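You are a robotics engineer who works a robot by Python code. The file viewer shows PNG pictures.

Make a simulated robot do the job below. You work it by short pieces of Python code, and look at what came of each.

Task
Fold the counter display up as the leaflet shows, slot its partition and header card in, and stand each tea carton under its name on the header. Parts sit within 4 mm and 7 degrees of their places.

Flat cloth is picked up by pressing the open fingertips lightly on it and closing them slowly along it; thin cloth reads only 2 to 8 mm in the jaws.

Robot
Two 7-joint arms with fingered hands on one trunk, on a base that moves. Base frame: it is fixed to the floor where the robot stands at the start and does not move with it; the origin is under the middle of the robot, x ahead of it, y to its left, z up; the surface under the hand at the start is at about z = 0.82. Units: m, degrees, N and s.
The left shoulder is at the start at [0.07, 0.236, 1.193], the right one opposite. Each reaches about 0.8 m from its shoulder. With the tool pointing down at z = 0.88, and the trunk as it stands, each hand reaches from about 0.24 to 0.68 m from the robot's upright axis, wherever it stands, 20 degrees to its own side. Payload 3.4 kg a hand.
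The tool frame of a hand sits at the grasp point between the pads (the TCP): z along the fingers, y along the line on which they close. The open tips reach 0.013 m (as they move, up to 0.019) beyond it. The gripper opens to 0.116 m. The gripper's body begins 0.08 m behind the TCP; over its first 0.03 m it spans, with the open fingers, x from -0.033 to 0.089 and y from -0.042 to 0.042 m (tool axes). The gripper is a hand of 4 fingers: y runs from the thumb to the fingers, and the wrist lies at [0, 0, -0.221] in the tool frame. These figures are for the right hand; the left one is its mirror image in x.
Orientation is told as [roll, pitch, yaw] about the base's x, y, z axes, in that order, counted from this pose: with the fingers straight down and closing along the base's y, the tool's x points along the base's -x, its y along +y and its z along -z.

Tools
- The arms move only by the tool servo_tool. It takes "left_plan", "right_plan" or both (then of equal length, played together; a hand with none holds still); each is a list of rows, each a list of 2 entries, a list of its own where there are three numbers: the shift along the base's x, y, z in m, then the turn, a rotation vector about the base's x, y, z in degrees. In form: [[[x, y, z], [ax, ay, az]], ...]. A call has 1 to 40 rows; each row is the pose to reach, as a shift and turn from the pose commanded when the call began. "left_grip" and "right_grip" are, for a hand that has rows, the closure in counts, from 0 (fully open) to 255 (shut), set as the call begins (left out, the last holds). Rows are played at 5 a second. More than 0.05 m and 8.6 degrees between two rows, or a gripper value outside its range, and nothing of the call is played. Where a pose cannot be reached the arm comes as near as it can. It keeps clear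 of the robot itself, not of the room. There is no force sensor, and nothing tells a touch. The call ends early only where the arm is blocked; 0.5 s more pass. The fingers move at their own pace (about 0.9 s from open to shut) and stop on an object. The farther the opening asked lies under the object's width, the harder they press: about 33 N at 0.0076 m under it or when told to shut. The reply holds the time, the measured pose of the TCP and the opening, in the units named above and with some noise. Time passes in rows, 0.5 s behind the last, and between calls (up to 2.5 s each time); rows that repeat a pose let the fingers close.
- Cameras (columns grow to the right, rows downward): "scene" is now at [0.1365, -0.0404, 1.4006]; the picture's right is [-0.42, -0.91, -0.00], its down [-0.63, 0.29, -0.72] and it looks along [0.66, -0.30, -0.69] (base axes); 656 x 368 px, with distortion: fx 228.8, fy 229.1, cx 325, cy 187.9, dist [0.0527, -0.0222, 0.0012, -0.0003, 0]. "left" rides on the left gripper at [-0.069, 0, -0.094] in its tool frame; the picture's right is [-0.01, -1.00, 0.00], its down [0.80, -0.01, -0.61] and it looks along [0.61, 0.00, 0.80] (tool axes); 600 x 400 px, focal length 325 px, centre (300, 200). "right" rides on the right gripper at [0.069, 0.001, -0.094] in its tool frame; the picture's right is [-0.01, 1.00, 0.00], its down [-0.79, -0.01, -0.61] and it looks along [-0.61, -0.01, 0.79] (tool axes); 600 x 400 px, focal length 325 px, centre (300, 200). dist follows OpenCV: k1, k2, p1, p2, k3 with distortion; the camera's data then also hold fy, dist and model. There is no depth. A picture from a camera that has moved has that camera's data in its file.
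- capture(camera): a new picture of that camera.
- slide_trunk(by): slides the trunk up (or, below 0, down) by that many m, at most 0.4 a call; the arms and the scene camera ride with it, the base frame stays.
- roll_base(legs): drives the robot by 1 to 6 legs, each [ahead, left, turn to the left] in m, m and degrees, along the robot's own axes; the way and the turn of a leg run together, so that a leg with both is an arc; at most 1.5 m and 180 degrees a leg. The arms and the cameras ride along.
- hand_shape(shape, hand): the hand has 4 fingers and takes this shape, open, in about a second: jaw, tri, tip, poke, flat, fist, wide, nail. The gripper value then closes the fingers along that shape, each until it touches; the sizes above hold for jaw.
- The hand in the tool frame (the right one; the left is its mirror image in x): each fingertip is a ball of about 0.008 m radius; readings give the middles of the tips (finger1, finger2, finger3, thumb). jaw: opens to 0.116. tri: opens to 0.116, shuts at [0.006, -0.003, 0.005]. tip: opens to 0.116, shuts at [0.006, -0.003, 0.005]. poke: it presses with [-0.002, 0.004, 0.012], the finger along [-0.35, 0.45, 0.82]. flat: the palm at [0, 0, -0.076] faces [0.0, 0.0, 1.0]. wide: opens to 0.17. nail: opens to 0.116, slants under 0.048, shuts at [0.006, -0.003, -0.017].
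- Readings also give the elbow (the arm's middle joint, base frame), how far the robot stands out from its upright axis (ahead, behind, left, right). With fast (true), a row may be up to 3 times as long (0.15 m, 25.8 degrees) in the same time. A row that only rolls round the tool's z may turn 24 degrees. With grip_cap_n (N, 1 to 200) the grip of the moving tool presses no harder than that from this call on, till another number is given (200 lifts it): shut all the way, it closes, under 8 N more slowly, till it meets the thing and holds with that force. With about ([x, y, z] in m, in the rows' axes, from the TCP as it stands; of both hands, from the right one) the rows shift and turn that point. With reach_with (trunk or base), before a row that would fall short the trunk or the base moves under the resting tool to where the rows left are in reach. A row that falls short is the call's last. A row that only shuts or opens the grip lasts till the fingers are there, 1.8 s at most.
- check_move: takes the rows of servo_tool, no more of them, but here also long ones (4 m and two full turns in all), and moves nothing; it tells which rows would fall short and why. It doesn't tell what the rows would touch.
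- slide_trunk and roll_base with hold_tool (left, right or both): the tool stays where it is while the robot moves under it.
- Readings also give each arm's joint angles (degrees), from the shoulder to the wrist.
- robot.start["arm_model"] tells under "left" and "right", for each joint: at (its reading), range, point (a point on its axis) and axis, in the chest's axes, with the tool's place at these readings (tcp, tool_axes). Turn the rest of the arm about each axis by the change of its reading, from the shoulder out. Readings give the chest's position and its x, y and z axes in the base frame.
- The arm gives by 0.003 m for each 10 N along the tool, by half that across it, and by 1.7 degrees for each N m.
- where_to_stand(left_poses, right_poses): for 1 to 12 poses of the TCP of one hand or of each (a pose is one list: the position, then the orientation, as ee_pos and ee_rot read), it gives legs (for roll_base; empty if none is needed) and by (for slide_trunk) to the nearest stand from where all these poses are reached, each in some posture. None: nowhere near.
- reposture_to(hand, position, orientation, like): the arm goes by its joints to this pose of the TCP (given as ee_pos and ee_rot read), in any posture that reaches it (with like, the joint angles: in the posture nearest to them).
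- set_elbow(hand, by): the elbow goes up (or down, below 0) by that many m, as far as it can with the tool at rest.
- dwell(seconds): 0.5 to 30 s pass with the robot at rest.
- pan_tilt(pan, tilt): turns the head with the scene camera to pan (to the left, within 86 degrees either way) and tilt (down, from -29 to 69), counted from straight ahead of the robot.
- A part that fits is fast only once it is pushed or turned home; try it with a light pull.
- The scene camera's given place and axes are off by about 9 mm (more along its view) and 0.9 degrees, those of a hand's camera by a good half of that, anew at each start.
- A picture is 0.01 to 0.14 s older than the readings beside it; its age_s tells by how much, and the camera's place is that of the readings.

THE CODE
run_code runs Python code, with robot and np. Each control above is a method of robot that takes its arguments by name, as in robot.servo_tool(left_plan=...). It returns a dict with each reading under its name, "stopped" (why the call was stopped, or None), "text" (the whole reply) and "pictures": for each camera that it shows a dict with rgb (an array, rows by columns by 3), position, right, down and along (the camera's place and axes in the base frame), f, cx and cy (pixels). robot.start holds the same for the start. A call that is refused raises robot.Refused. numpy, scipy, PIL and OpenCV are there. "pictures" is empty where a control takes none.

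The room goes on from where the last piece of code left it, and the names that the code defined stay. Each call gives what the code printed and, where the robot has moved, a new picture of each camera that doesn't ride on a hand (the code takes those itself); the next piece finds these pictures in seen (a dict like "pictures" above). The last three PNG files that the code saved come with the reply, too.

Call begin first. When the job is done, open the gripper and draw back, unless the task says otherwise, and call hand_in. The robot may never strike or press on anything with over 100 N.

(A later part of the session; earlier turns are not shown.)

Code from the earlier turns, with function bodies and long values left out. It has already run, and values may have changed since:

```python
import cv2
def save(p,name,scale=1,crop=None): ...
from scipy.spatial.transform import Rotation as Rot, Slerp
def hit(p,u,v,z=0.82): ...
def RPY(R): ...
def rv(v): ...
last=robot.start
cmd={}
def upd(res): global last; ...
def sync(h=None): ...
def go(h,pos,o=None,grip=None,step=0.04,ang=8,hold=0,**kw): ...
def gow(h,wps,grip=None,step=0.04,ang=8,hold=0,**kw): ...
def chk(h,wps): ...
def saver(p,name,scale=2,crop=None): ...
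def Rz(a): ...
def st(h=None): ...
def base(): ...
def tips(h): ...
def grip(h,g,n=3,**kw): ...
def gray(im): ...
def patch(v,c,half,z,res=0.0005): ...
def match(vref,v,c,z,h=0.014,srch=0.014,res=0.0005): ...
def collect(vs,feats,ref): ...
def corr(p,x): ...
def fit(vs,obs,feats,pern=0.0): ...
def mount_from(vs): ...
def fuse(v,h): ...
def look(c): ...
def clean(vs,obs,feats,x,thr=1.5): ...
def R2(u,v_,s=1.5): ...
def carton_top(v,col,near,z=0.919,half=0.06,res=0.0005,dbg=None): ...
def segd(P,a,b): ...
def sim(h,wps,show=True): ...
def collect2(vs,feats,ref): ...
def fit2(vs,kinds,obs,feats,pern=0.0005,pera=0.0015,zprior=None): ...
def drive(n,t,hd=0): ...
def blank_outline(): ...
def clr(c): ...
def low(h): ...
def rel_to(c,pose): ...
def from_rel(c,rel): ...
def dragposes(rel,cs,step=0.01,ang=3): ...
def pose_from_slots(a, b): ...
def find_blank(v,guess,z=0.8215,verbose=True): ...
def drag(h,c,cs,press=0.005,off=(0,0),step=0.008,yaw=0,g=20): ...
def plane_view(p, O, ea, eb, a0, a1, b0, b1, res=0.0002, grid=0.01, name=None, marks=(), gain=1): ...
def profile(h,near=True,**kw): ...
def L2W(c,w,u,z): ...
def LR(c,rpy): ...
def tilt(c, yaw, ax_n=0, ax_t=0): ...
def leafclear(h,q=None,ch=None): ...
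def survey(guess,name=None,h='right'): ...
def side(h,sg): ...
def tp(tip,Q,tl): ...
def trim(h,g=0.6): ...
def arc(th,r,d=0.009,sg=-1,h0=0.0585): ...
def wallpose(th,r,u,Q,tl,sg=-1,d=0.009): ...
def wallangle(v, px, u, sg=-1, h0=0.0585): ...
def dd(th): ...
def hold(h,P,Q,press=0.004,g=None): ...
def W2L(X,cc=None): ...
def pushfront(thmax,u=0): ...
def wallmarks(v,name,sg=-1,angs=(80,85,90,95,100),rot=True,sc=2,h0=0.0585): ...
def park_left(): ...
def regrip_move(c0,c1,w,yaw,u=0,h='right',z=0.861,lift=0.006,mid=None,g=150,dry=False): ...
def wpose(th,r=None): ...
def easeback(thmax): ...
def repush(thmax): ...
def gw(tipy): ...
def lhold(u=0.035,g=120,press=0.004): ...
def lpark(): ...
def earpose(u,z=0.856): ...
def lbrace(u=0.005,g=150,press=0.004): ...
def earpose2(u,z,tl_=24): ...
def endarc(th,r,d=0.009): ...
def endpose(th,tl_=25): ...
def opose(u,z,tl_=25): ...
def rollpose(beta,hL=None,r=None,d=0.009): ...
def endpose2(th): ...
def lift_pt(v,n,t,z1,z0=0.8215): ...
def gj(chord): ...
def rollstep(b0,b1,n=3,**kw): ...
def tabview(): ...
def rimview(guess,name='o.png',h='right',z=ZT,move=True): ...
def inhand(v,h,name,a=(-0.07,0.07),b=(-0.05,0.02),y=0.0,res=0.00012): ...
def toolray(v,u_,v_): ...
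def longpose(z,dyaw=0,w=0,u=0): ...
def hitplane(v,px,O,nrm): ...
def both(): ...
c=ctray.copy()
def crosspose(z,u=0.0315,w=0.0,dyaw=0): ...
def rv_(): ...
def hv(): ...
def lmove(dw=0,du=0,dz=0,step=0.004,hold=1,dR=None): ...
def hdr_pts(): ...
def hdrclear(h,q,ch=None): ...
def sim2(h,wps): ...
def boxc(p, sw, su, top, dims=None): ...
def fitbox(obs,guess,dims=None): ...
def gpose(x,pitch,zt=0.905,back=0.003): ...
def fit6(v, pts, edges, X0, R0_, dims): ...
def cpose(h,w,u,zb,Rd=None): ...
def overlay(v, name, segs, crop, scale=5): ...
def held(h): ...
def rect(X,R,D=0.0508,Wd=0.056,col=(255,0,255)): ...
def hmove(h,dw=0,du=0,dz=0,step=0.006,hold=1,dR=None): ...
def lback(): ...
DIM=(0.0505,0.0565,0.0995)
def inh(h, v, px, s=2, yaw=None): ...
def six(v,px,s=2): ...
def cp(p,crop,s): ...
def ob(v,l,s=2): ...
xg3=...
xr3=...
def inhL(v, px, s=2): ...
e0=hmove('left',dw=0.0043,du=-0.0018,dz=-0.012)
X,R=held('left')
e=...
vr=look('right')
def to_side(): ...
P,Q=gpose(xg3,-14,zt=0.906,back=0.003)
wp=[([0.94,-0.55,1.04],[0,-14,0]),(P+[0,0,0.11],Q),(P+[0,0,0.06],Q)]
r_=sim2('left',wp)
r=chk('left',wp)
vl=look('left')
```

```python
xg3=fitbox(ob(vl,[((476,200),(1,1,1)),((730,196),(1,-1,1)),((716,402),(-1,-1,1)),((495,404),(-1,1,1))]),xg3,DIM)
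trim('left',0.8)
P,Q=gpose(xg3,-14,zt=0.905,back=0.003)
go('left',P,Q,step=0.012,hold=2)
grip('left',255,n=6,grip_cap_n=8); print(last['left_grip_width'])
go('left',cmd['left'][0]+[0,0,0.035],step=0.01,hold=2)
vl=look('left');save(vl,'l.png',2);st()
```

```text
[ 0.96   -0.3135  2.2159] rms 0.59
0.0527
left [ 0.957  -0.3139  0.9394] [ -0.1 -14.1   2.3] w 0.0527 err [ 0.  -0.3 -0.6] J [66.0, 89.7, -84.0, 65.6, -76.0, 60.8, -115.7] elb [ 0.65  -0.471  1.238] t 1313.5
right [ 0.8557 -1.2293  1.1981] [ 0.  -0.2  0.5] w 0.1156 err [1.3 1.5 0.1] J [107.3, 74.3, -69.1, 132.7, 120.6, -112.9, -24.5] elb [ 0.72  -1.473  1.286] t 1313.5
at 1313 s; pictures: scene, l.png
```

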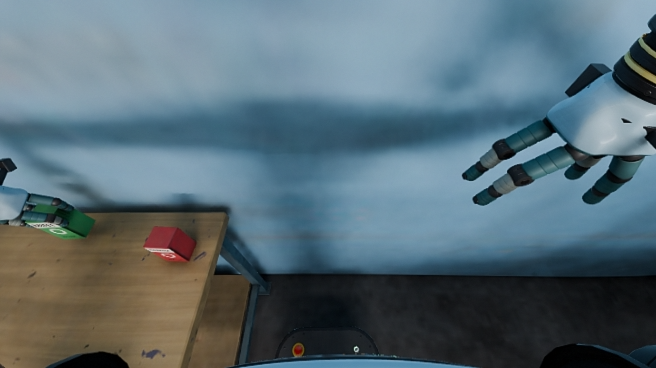

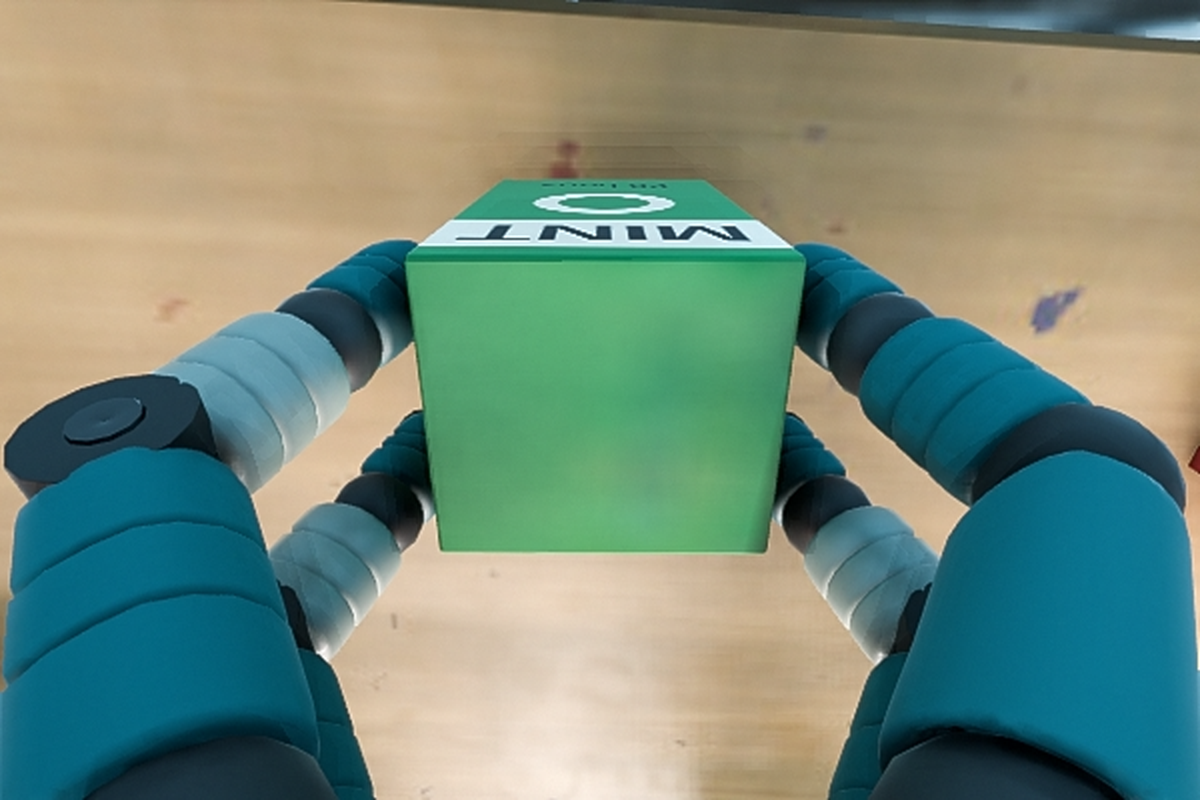

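```python
inhL(vl,[(406,260),(806,262),(766,552),(441,550),(504,180),(706,180)])
def to_tray():
    wp=[(np.r_[cmd['left'][0][:2]+[-0.01,-0.02],1.05],None),([0.93,-0.74,1.07],[0,RPY(cmd['left'][1])[1],0])]
    r_=sim2('left',wp); r=chk('left',wp)
    assert r_[0] and r_[1]>0.03 and 'every row' in r['text']
    gow('left',wp,step=0.025)
    drive(-0.03,-0.98); drive(-0.03,-0.72)
    upd(robot.slide_trunk(by=-0.03)); sync()
to_tray()
P,Q=cpose('left',-0.034,0.064,0.893)
wp=[(P+[-0.03,0,0.05],Q),(P,Q,0.015)]
r_=sim2('left',wp); assert r_[0] and r_[1]>0.03
gow('left',wp,hold=1)
wr=[([0.31,-0.80,1.06],[0,-10,20]),([0.335,-0.56,0.96],[0,-18,35])]
r_=sim2('right',wr); r=chk('right',wr)
if r_[0] and 'every row' in r['text']:
    gow('right',wr,grip=0,hold=2)
vr=look('right');saver(vr,'r.png',2);st()
vl=look('left');save(vl,'l.png',2)
X,R=held('left'); print('held',np.round(W2L(X),4))
```

```text
top [ 0.0019 -0.0011  0.0141] bot [ 0.0039 -0.0017 -0.0854] rot [-0.3 -1.2 -0.1] 0.13
ok True margin 5 hdr {'fore': 0.201, 'upper': 0.196, 'hand': 0.346, 'cam': 0.441, 'fing': 0.365} leaf 0.223 q [ 77.  75. -68. 139. -98.  93. -27.]
every row is in reach
left fingertips at the last pose, as now bent (base frame): [[0.702, -0.955, 1.071], [0.667, -0.944, 1.061], [0.647, -1.01, 1.061], [0.682, -1.021, 1.071]]
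base (array([-0.0333, -0.9843]), 0.6000000000000014, 1.2499)
base (array([-0.0296, -0.7153]), 0.5, 1.2513)
ok True margin 10 hdr {'fore': 0.179, 'upper': 0.393, 'hand': 0.076, 'cam': 0.064, 'fing': 0.06} leaf 0.084 q [  68.   68.  -70.  112. -106.   83.  -49.]
ok True margin 6 hdr {'fore': 0.251, 'upper': 0.375, 'hand': 0.179, 'cam': 0.26, 'fing': 0.141} leaf 0.284 q [ 86.  -5. -96.  96.  68. -78. -21.]
every row is in reach
right fingertips at the last pose, as now bent (base frame): [[0.12, -0.576, 0.949], [0.154, -0.565, 0.96], [0.194, -0.691, 0.962], [0.162, -0.703, 0.949]]
left [ 0.4509 -0.4176  0.976 ] [ -0.  -13.   -1.7] w 0.0526 err [-0.5  2.9 -2.4] J [70.0, 69.1, -71.3, 113.0, -105.1, 82.8, -49.2] elb [ 0.154 -0.237  1.187] t 1331.6
right [ 0.3335 -0.5602  0.9584] [ -0.2 -18.1  35. ] w 0.1156 err [-1.5 -0.2 -1.6] J [87.4, -4.5, -96.3, 97.2, 69.3, -77.7, -19.8] elb [ 0.311 -0.903  1.2  ] t 1331.6
held [-0.0345  0.0665  0.8906]
at 1332 s; pictures: scene, r.png, l.png
```

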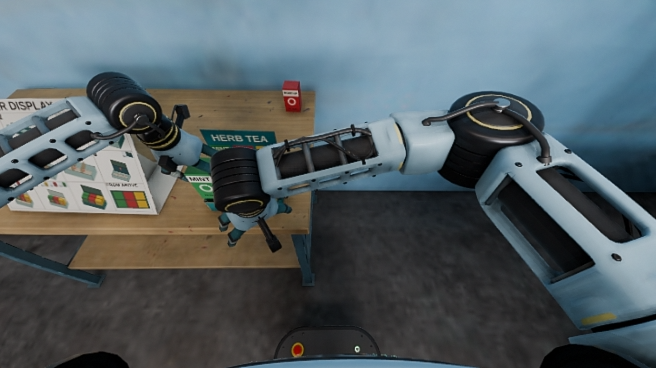

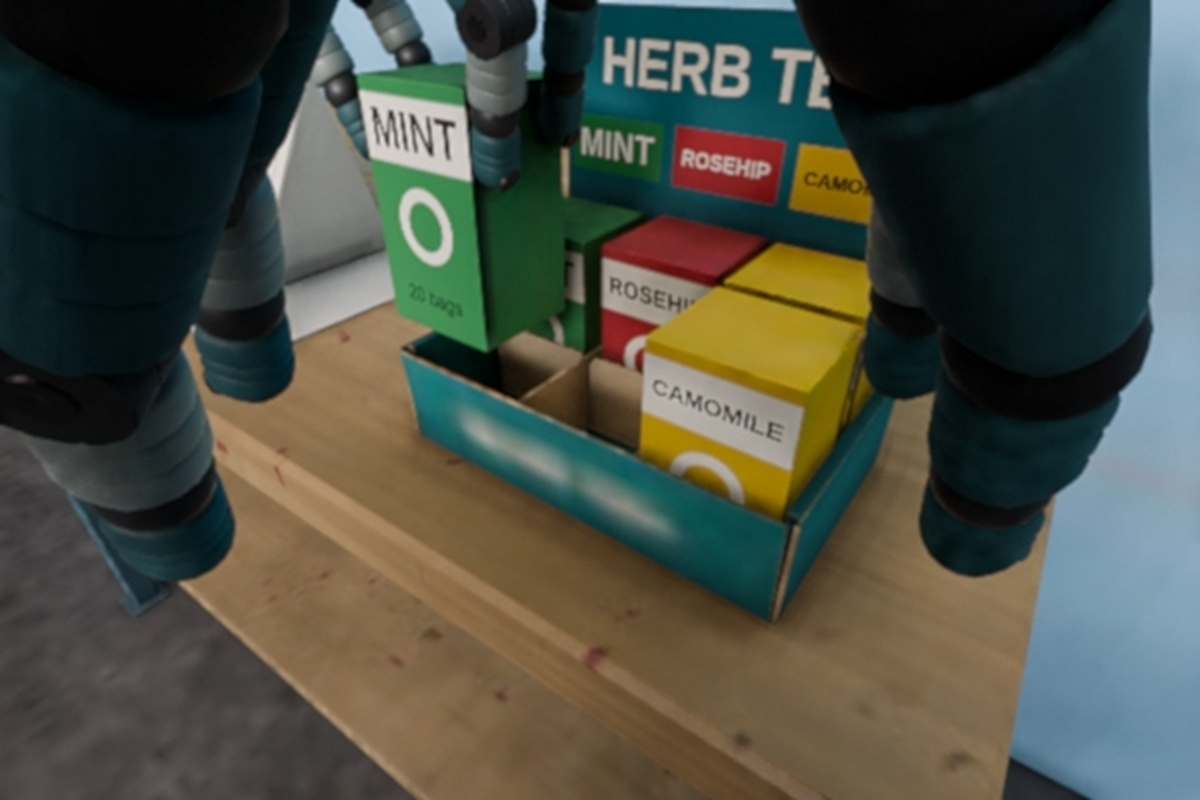

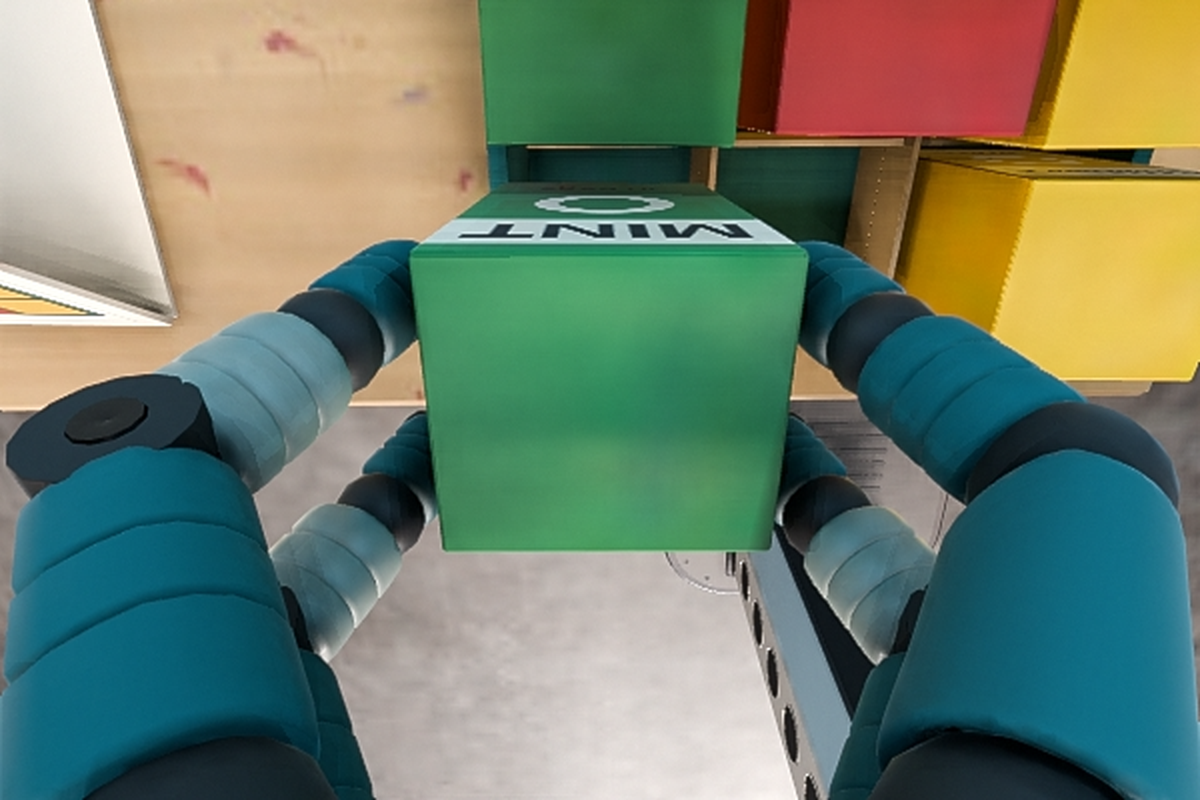

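```python
inhL(vl,[(411,255),(808,256),(769,550),(445,549),(508,183),(707,183)])
X,R=held('left'); print('held',np.round(W2L(X),4),np.round(Rot.from_matrix(Rz(-c[2])@R).as_rotvec(degrees=True),1))
for nm,px,z in [('botRL',(508,183),X[2]),('botRR',(707,183),X[2]),('strip',(713,165),0.865),('endwall in',(506,165),0.8735),('rear g FL',(486,143),0.9215),('rear g FR',(735,146),0.9215),('long strip',(600,147),0.865),('long strip',(800,143),0.865)]:
    print(nm,np.round(W2L(hit(vl,px[0]/2,px[1]/2,z)),4))
for nm,px,z in [('FL',(397,314),X[2]),('FR',(488,352),X[2]),('RR',(565,310),X[2]),('tray FL',(403,349),0.8735),('tray FR',(793,525),0.8735),('cross',(588,356),0.865),('strip f',(522,399),0.865)]:
    print(nm,np.round(W2L(hit(vr,*R2(*px,2),z)),4))
```

```text
top [ 0.0026 -0.0007  0.0145] bot [ 0.0013 -0.0013 -0.085 ] rot [-0.3  0.8  0.1] 0.43
held [-0.0355  0.0668  0.891 ] [-0.3  0.8  0.5]
botRL [-0.0103  0.0949  0.891 ]
botRR [-0.0098  0.039   0.891 ]
strip [-0.0072  0.0335  0.865 ]
endwall in [-0.0071  0.0976  0.8735]
rear g FL [0.0019 0.0954 0.9215]
rear g FR [0.0018 0.0379 0.9215]
long strip [-0.0023  0.0692  0.865 ]
long strip [-0.0005  0.0069  0.865 ]
FL [-0.0593  0.1008  0.891 ]
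FR [-0.0595  0.0416  0.891 ]
RR [-0.0094  0.0408  0.891 ]
tray FL [-0.0607  0.0994  0.8735]
tray FR [-0.0606 -0.0969  0.8735]
cross [-0.0017  0.0334  0.865 ]
strip f [-0.0496  0.0338  0.865 ]
at 1332 s; pictures: none, as the robot has not moved
```

```python
e0=hmove('left',dw=0.0035,du=-0.001,dz=-0.012,dR=Rz(c[2])@rv([0.3,-0.8,-0.4])@Rz(-c[2])); print(e0)
vl=look('left');save(vl,'l0.png',3,crop=(100,0,500,200))
print('held',np.round(W2L(held('left')[0]),4))
for k in range(5):
    e=hmove('left',dz=-0.004); print(np.round(e,1))
    if e[2]>0.8: break
vr=look('right');saver(vr,'r.png',4,crop=(180,130,440,400))
vl=look('left');save(vl,'l.png',3,crop=(100,0,500,300))
X,R=held('left'); print('held',np.round(W2L(X),4))
```

```text
[-0.039   1.4283 -2.6403]
held [-0.0304  0.0649  0.8788]
[-0.2  2.7 -2.7]
[ 1.1  1.2 -2.4]
[-0.5  1.8 -1.2]
[-1.2  2.3 -1.9]
[-0.6  0.5 -3.1]
held [-0.031   0.064   0.8583]
at 1336 s; pictures: scene, l0.png, r.png, l.png
```

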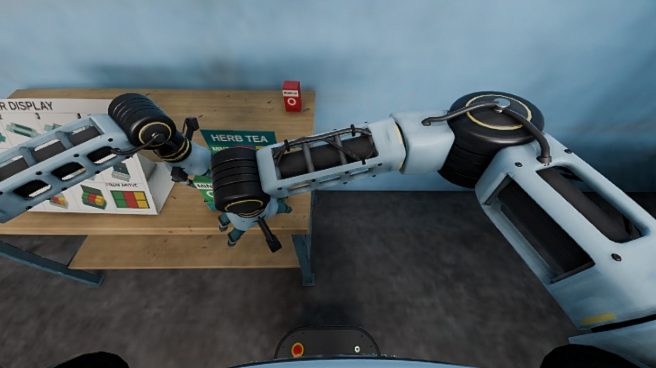

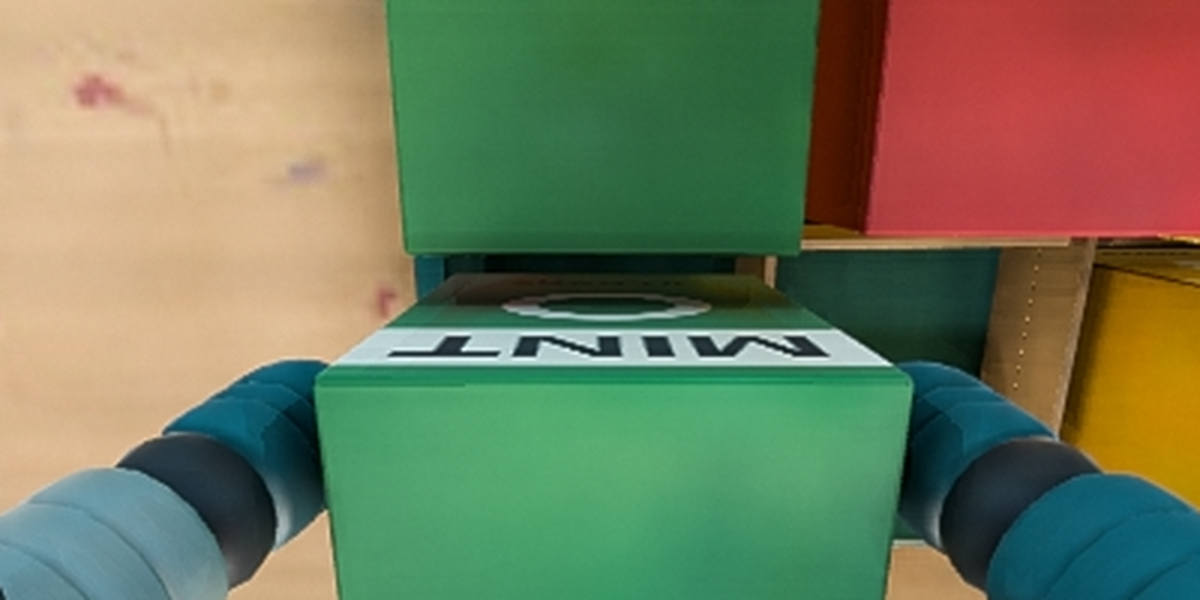

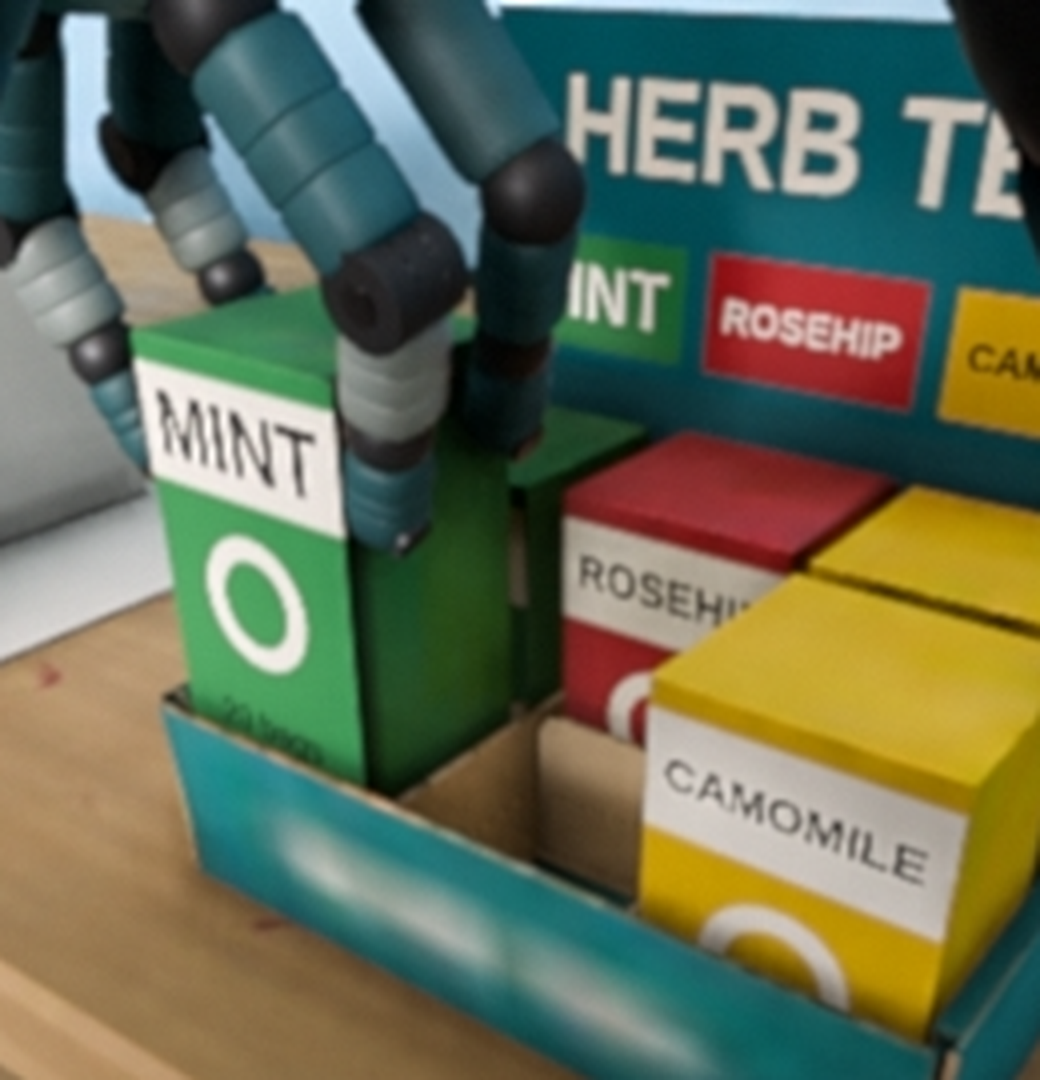

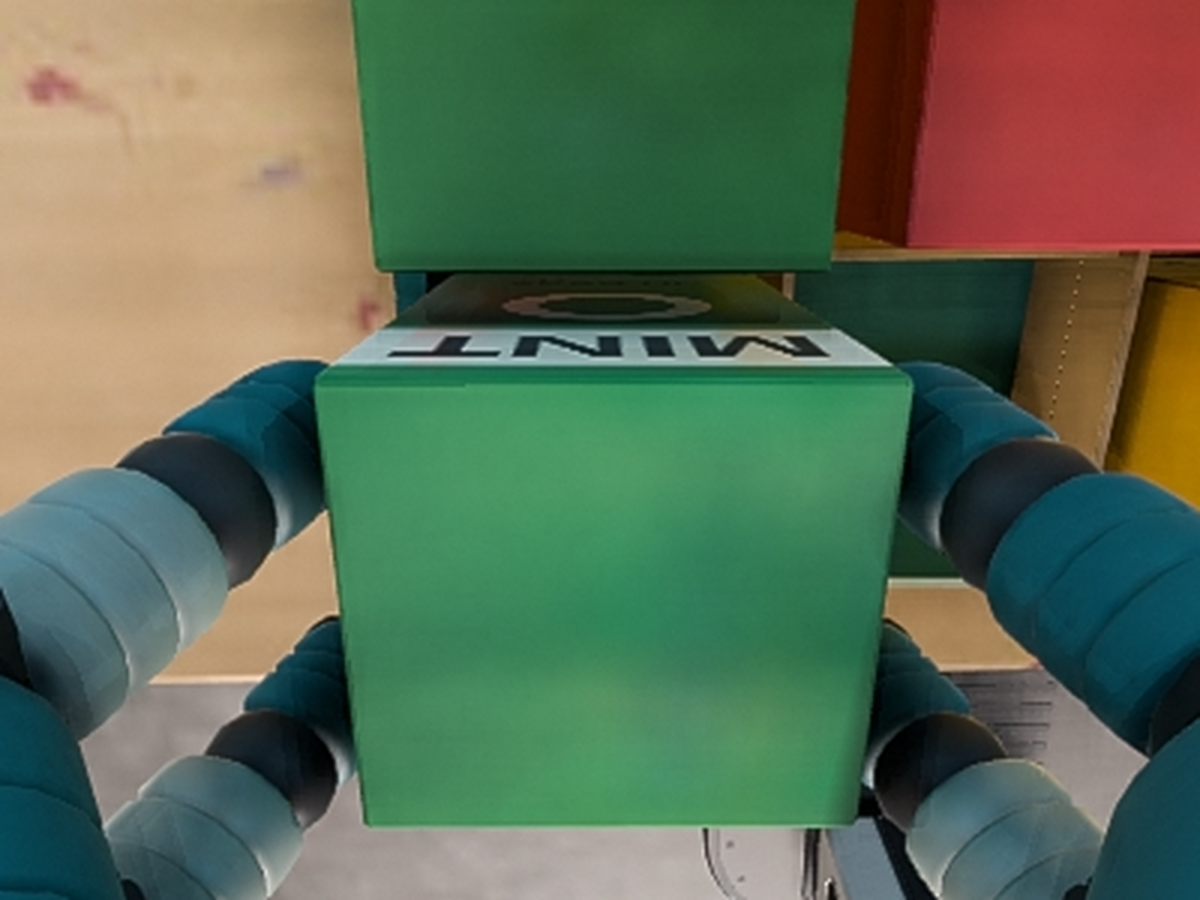

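```python
e=hmove('left',dw=0.0008,du=-0.0005,dz=-0.017); print(np.round(e,1)); assert e[2]<1.0
e=hmove('left',dz=-0.015); print(np.round(e,1),np.round(W2L(held('left')[0]),4))
for k in range(4):
    e=hmove('left',dz=-0.0025); print(np.round(e,1),np.round(W2L(held('left')[0]),4))
    if e[2]>-0.3: break
vr=look('right');saver(vr,'r.png',4,crop=(180,130,440,400))
grip('left',92,n=4)
hmove('left',dw=-0.008,dz=0.06,step=0.012)
vl=look('left');save(vl,'l.png',2)
```

```text
[0.2 1.6 0.3]
[-0.4  1.8 -0.3] [-0.03    0.0649  0.8291]
[ 1.   2.3 -1.5] [-0.0285  0.0655  0.8254]
[ 0.4  1.8 -0.2] [-0.0291  0.065   0.8242]
at 1342 s; pictures: scene, r.png, l.png
```

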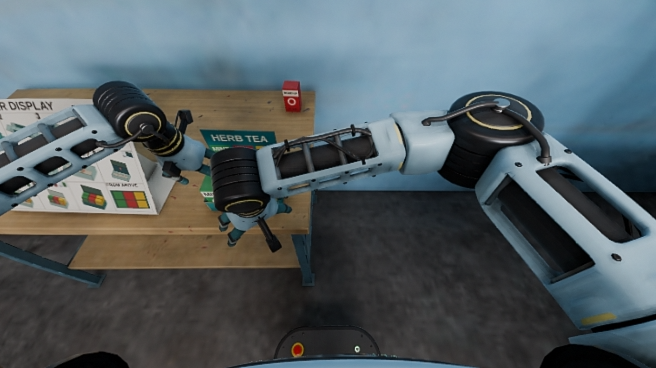

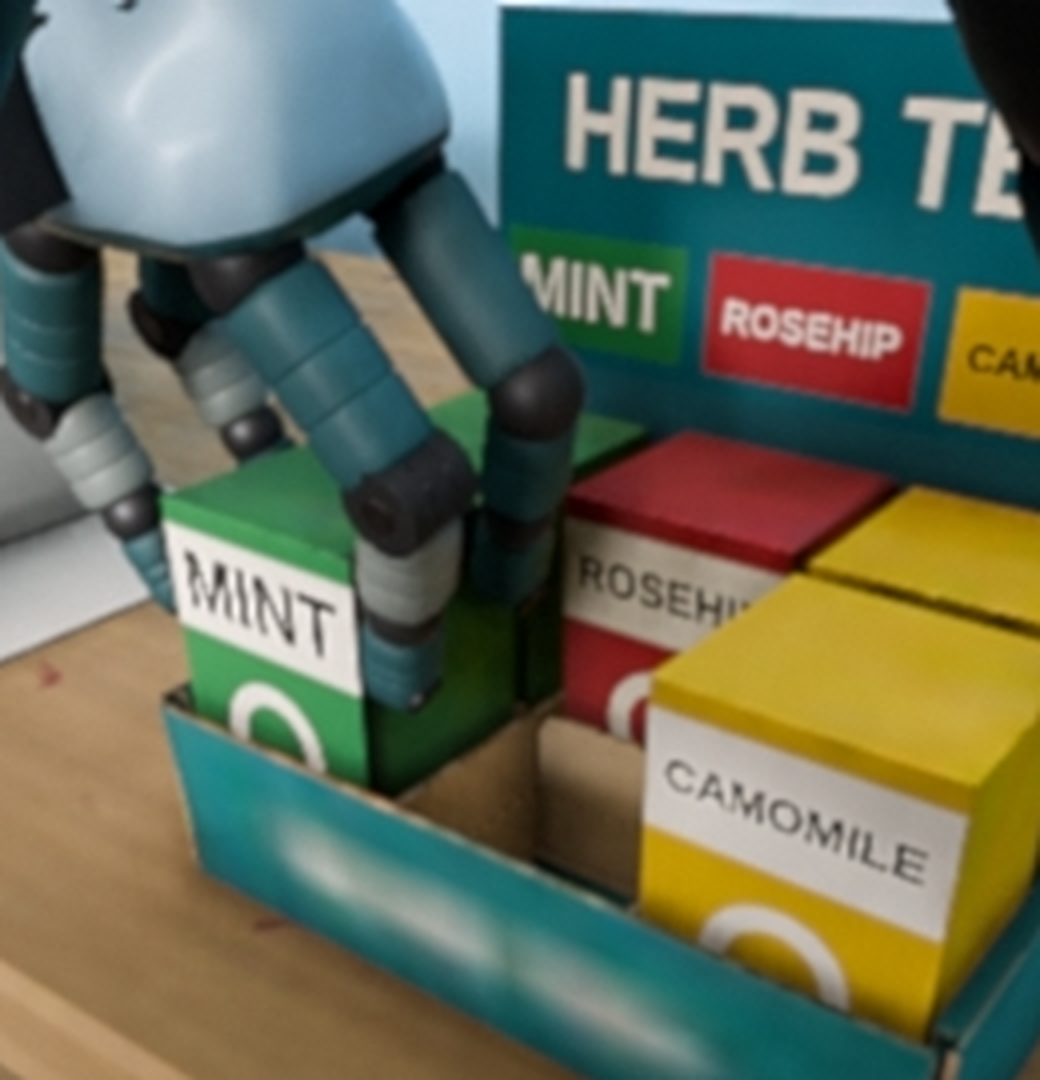

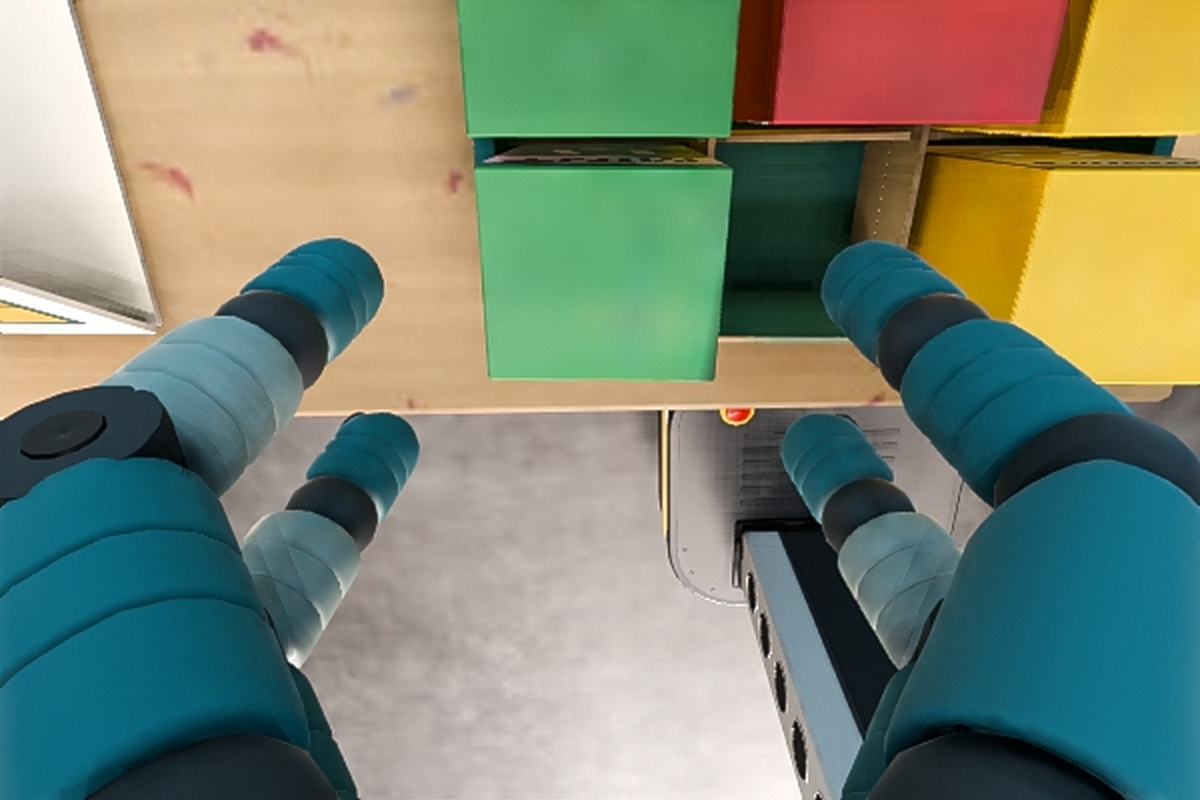

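```python
go('right',[0.30,-0.66,1.0],[0,-14,28])
to_side()
P,Q=gpose(xr3,-4,zt=0.9175,back=0.001)
wp=[(P+[0,-0.03,0.11],Q),(P+[0,0,0.05],Q)]
r_=sim2('left',wp); r=chk('left',wp)
assert r_[0] and r_[1]>0.03 and 'every row' in r['text']
gow('left',wp,grip=60,step=0.03,hold=2)
vl=look('left');save(vl,'l.png',2);st()
```

```text
base (array([-0.0282, -0.9894]), 0.3999999999999986, 1.2502)
base (array([ 0.5289, -0.9808]), 0.8000000000000007, 1.2514)
ok True margin 10 hdr {'fore': 0.196, 'upper': 0.191, 'hand': 0.317, 'cam': 0.412, 'fing': 0.334} leaf 0.223 q [ 60.  91. -72. 120. -97.  76. -65.]
every row is in reach
left fingertips at the last pose, as now bent (base frame): [[0.73, -0.788, 0.964], [0.695, -0.774, 0.961], [0.663, -0.858, 0.961], [0.698, -0.872, 0.964]]
left [ 0.9068 -0.5827  0.9695] [ 0.  -4.2 -4.2] w 0.0896 err [-0.8  1.1  2. ] J [58.4, 92.0, -70.3, 120.2, -96.9, 75.4, -65.5] elb [ 0.615 -0.471  1.252] t 1359.2
right [ 0.8292 -1.229   1.1877] [-0.1 -0.1  0.3] w 0.1156 err [-1.5  0.9 -0.1] J [101.9, 75.6, -65.7, 134.6, 118.7, -112.4, -24.3] elb [ 0.693 -1.47   1.28 ] t 1359.2
at 1359 s; pictures: scene, l.png
```

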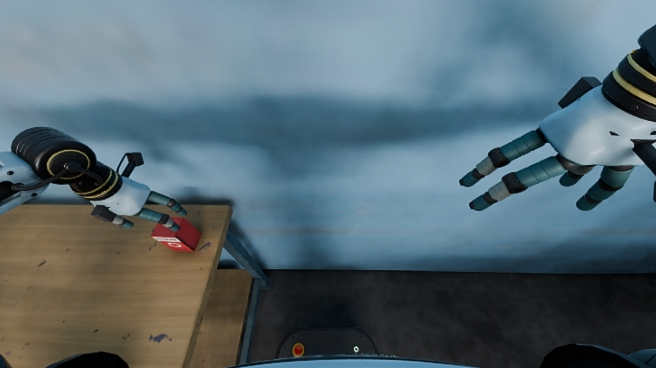

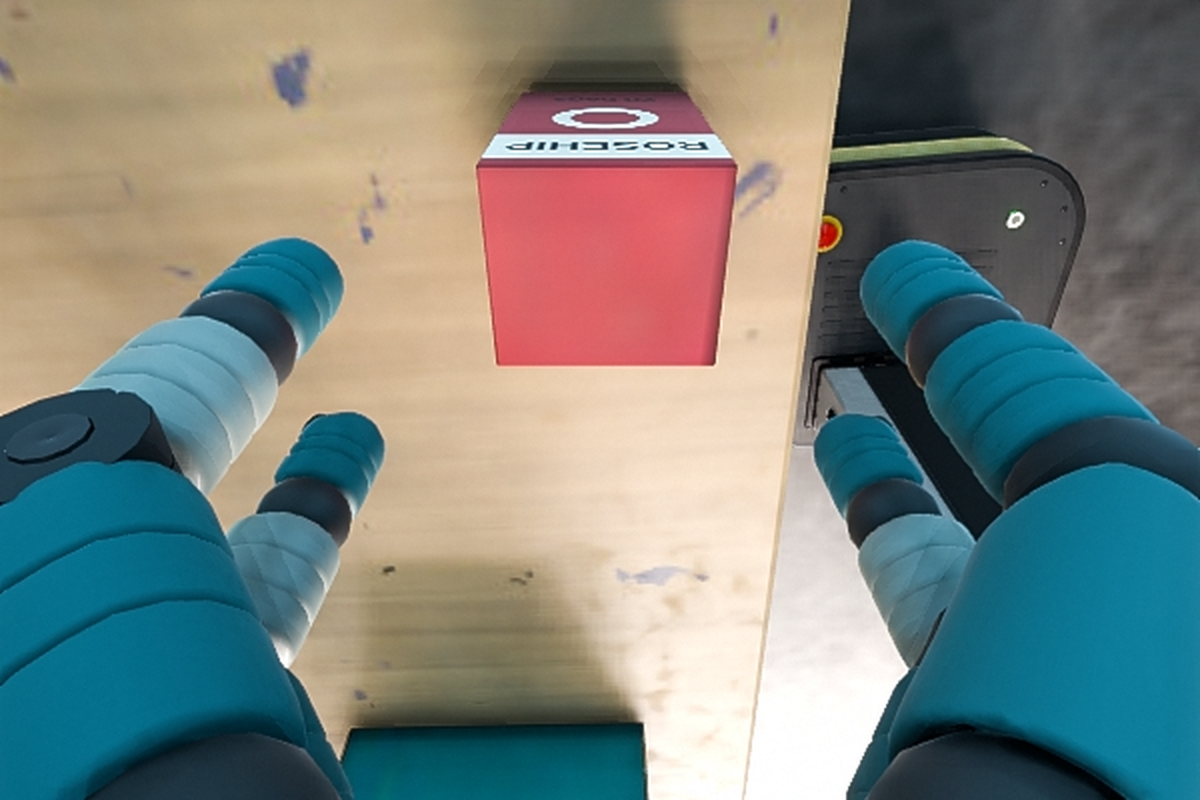

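```python
xr3=fitbox(ob(vl,[((477,164),(1,1,1)),((738,166),(1,-1,1)),((714,365),(-1,-1,1)),((498,364),(-1,1,1)),((521,93),(1,1,0)),((686,93),(1,-1,0))]),xr3,DIM)
trim('left',0.7)
P,Q=gpose(xr3,-4,zt=0.917,back=0.001)
go('left',P,Q,step=0.012,hold=2); print(np.round(tips('left'),4))
grip('left',255,n=6,grip_cap_n=8); print(last['left_grip_width'])
go('left',cmd['left'][0]+[0,0,0.025],step=0.008,hold=2)
v1=look('left'); upd(robot.dwell(seconds=4))
vl=look('left');save(vl,'l.png',2);st()
a=cv2.cvtColor(v1['rgb'],cv2.COLOR_RGB2GRAY)[50:178,240:368].astype('f4'); b=cv2.cvtColor(vl['rgb'],cv2.COLOR_RGB2GRAY)[50:178,240:368].astype('f4')
print(cv2.phaseCorrelate(a,b))
```

```text
[ 0.9084 -0.5842 -4.1821] rms 0.58
[[ 0.9303 -0.5353  0.9109]
 [ 0.8926 -0.5321  0.9086]
 [ 0.8849 -0.6358  0.9086]
 [ 0.9219 -0.6393  0.9117]]
0.0527
left [ 0.9072 -0.5834  0.9415] [ 0.  -4.  -4.1] w 0.0527 err [-0.2  0.8 -0.5] J [55.0, 90.4, -71.6, 118.8, -99.8, 71.7, -64.8] elb [ 0.621 -0.466  1.246] t 1369.0
right [ 0.8292 -1.229   1.1877] [-0.1 -0.1  0.3] w 0.1156 err [-1.5  0.9 -0.1] J [101.9, 75.6, -65.7, 134.6, 118.7, -112.4, -24.3] elb [ 0.693 -1.47   1.28 ] t 1369.0
((-0.00011934025346249655, 0.013282410898469266), 0.9927784692845307)
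at 1369 s; pictures: scene, l.png
```

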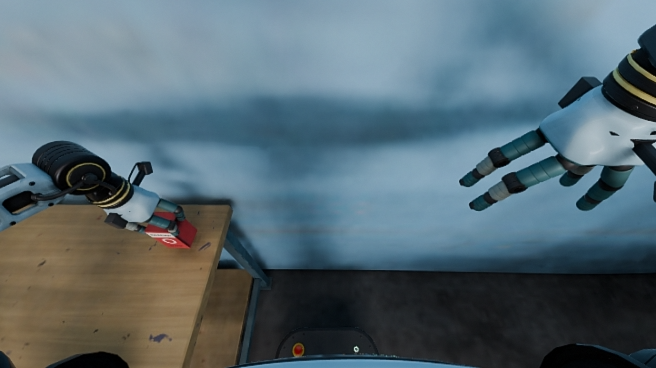

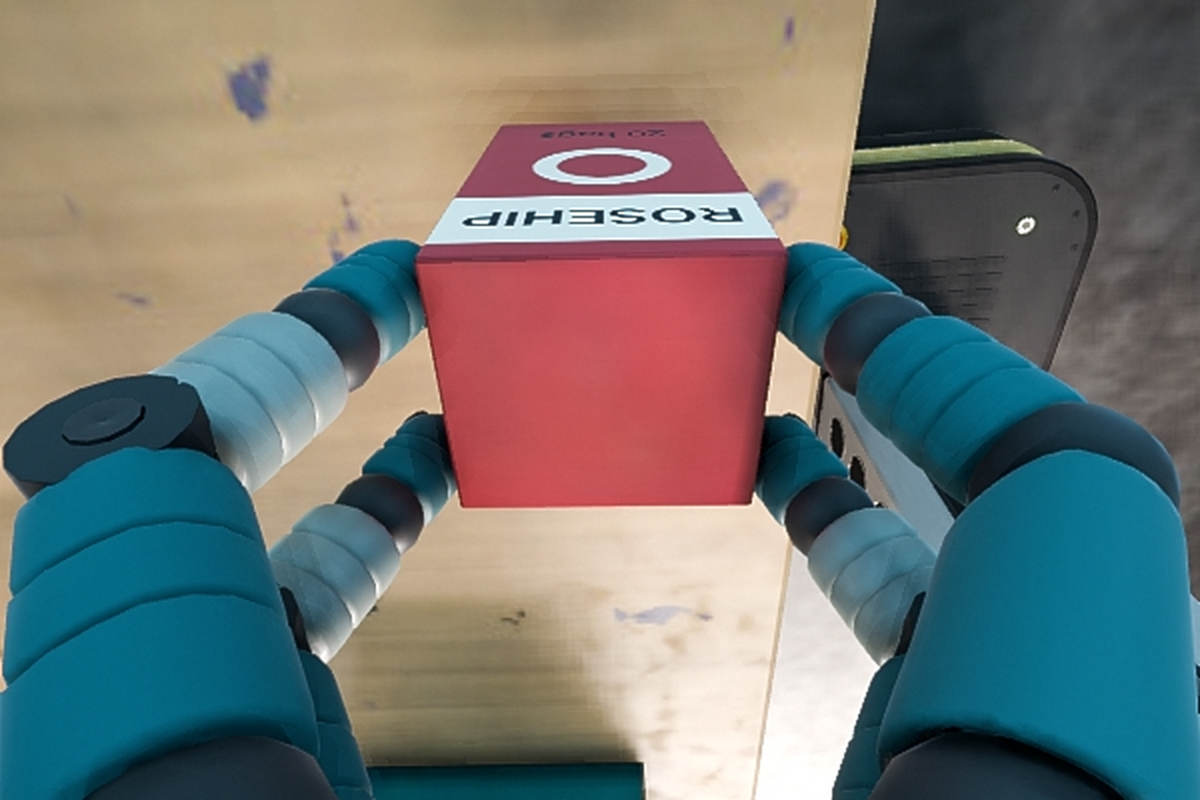

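```python
inhL(vl,[(415,262),(786,256),(750,504),(461,507),(501,125),(704,121)])
to_tray()
P,Q=cpose('left',-0.032,0.001,0.935)
wp=[(P+[-0.03,0,0.02],Q),(P,Q,0.015)]
r_=sim2('left',wp); assert r_[0] and r_[1]>0.03
gow('left',wp,hold=1)
wr=[([0.31,-0.80,1.06],[0,-10,20]),([0.335,-0.62,0.97],[0,-18,35])]
r_=sim2('right',wr); r=chk('right',wr)
if r_[0] and 'every row' in r['text']:
    gow('right',wr,grip=0,hold=2)
vr=look('right');saver(vr,'r.png',2);st()
vl=look('left');save(vl,'l.png',2)
X,R=held('left'); print('held',np.round(W2L(X),4))
```

```text
top [ 0.0016 -0.0006  0.0028] bot [ 0.002  -0.0012 -0.0966] rot [-0.3 -0.2  1.2] 0.19
ok True margin 12 hdr {'fore': 0.196, 'upper': 0.191, 'hand': 0.315, 'cam': 0.411, 'fing': 0.332} leaf 0.223 q [ 70.  63. -61. 124. -94. 103. -33.]
every row is in reach
left fingertips at the last pose, as now bent (base frame): [[0.701, -0.953, 1.065], [0.664, -0.943, 1.063], [0.644, -1.008, 1.063], [0.681, -1.018, 1.066]]
base (array([-0.0379, -0.9753]), -0.3000000000000007, 1.2524)
base (array([-0.0343, -0.7254]), -0.3000000000000007, 1.2511)
ok True margin 12 hdr {'fore': 0.211, 'upper': 0.327, 'hand': 0.098, 'cam': 0.1, 'fing': 0.06} leaf 0.151 q [ 76.  54. -67. 104. -99. 101. -45.]
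ok True margin 6 hdr {'fore': 0.265, 'upper': 0.421, 'hand': 0.186, 'cam': 0.274, 'fing': 0.157} leaf 0.337 q [ 86.   7. -94. 108.  68. -80. -22.]
every row is in reach
right fingertips at the last pose, as now bent (base frame): [[0.102, -0.633, 0.959], [0.137, -0.622, 0.971], [0.177, -0.747, 0.972], [0.144, -0.759, 0.96]]
left [ 0.4523 -0.481   1.0296] [ 0.3 -4.  -3.3] w 0.0527 err [ 0.6  3.1 -2.1] J [75.0, 54.6, -66.2, 105.4, -98.7, 100.7, -45.3] elb [ 0.218 -0.277  1.184] t 1384.9
right [ 0.3337 -0.6188  0.9683] [  0.  -17.9  34.9] w 0.1156 err [-1.3  1.2 -1.7] J [85.2, 6.1, -93.6, 108.2, 67.4, -81.0, -21.2] elb [ 0.309 -0.959  1.196] t 1384.9
held [-0.0311  0.0041  0.9329]
at 1385 s; pictures: scene, r.png, l.png
```

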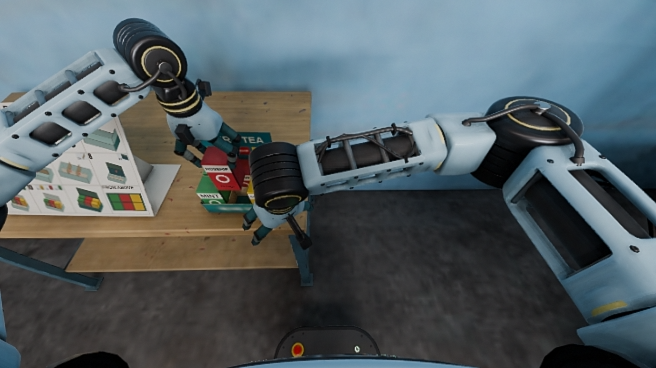

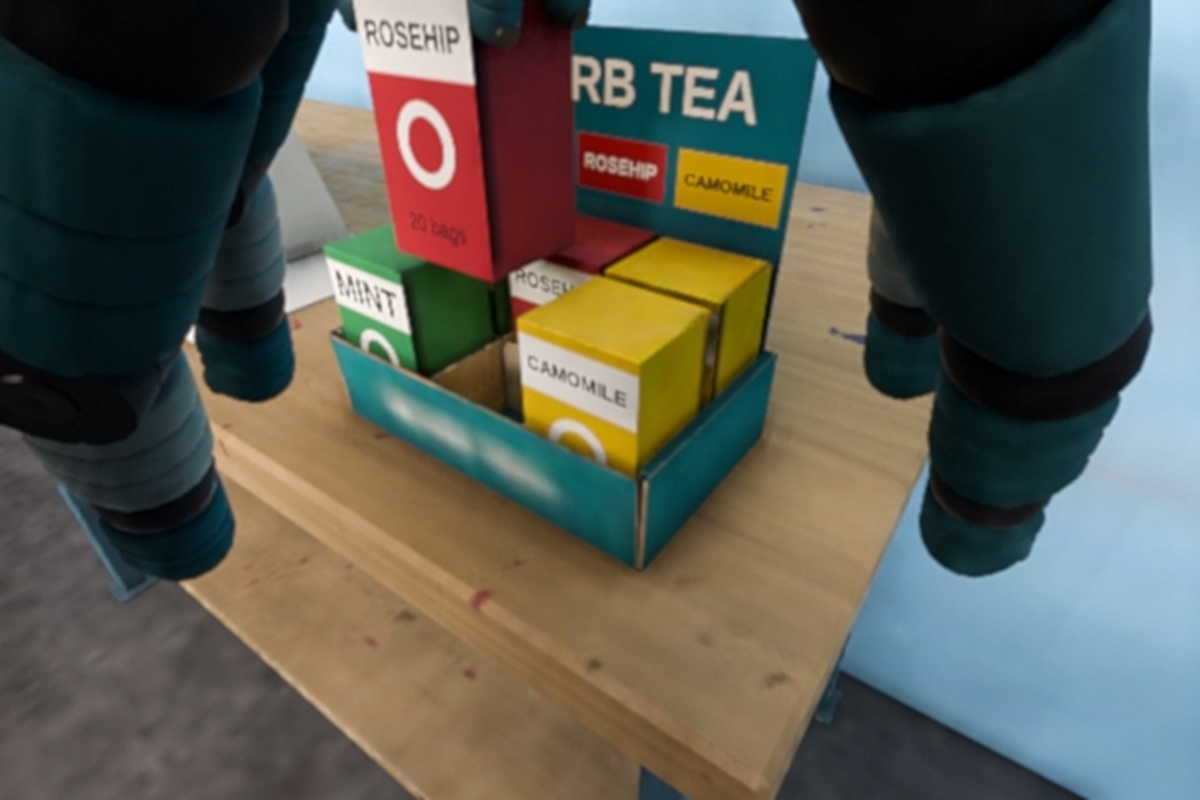

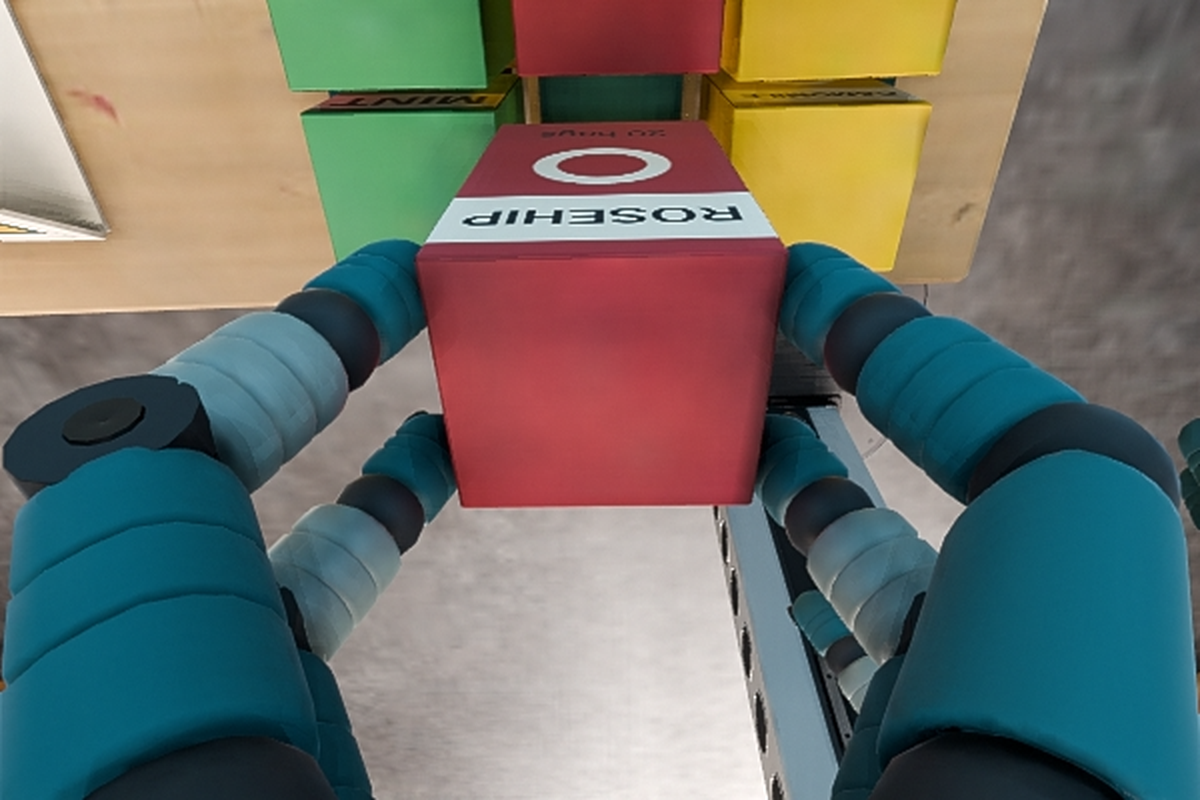

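```python
for nm,px,z in [('botRL',(501,125),X[2]),('botRR',(704,121),X[2]),('stripL',(526,100),0.865),('stripR',(699,100),0.865),('g RL',(301,114),0.9215),('g RR',(495,110),0.9215),('y RL',(732,107),0.9215),('y RR',(932,102),0.9215),('rear r FL',(516,75),0.9215),('rear r FR',(720,72),0.9215),('rear g FR',(485,88),0.9215),('rear y FL',(737,81),0.9215)]:
    print(nm,np.round(W2L(hit(vl,px[0]/2,px[1]/2,z)),4))
```

```text
botRL [-0.0064  0.0326  0.9329]
botRR [-0.0063 -0.0241  0.9329]
stripL [-0.0108  0.0329  0.865 ]
stripR [-0.0119 -0.0311  0.865 ]
g RL [-0.0046  0.093   0.9215]
g RR [-0.0044  0.0357  0.9215]
y RL [-0.0048 -0.0335  0.9215]
y RR [-0.0044 -0.0912  0.9215]
rear r FL [0.0047 0.0287 0.9215]
rear r FR [ 0.0045 -0.0293  0.9215]
rear g FR [0.0015 0.0379 0.9215]
rear y FL [ 0.0021 -0.0343  0.9215]
at 1385 s; pictures: none, as the robot has not moved
```

```python
e0=hmove('left',dw=0.0018,du=-0.0032,dz=-0.006); print(e0)
e0=hmove('left',dz=-0.048,step=0.008); print(e0)
vl=look('left');save(vl,'l.png',3,crop=(100,0,500,200))
vr=look('right');saver(vr,'r.png',4,crop=(200,130,460,400))
X,R=held('left');print('held',np.round(W2L(X),4))
```

```text
[-0.0453  1.6697 -1.2609]
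[ 0.7252  0.8596 -1.7609]
held [-0.0293 -0.0012  0.8792]
at 1388 s; pictures: scene, l.png, r.png
```

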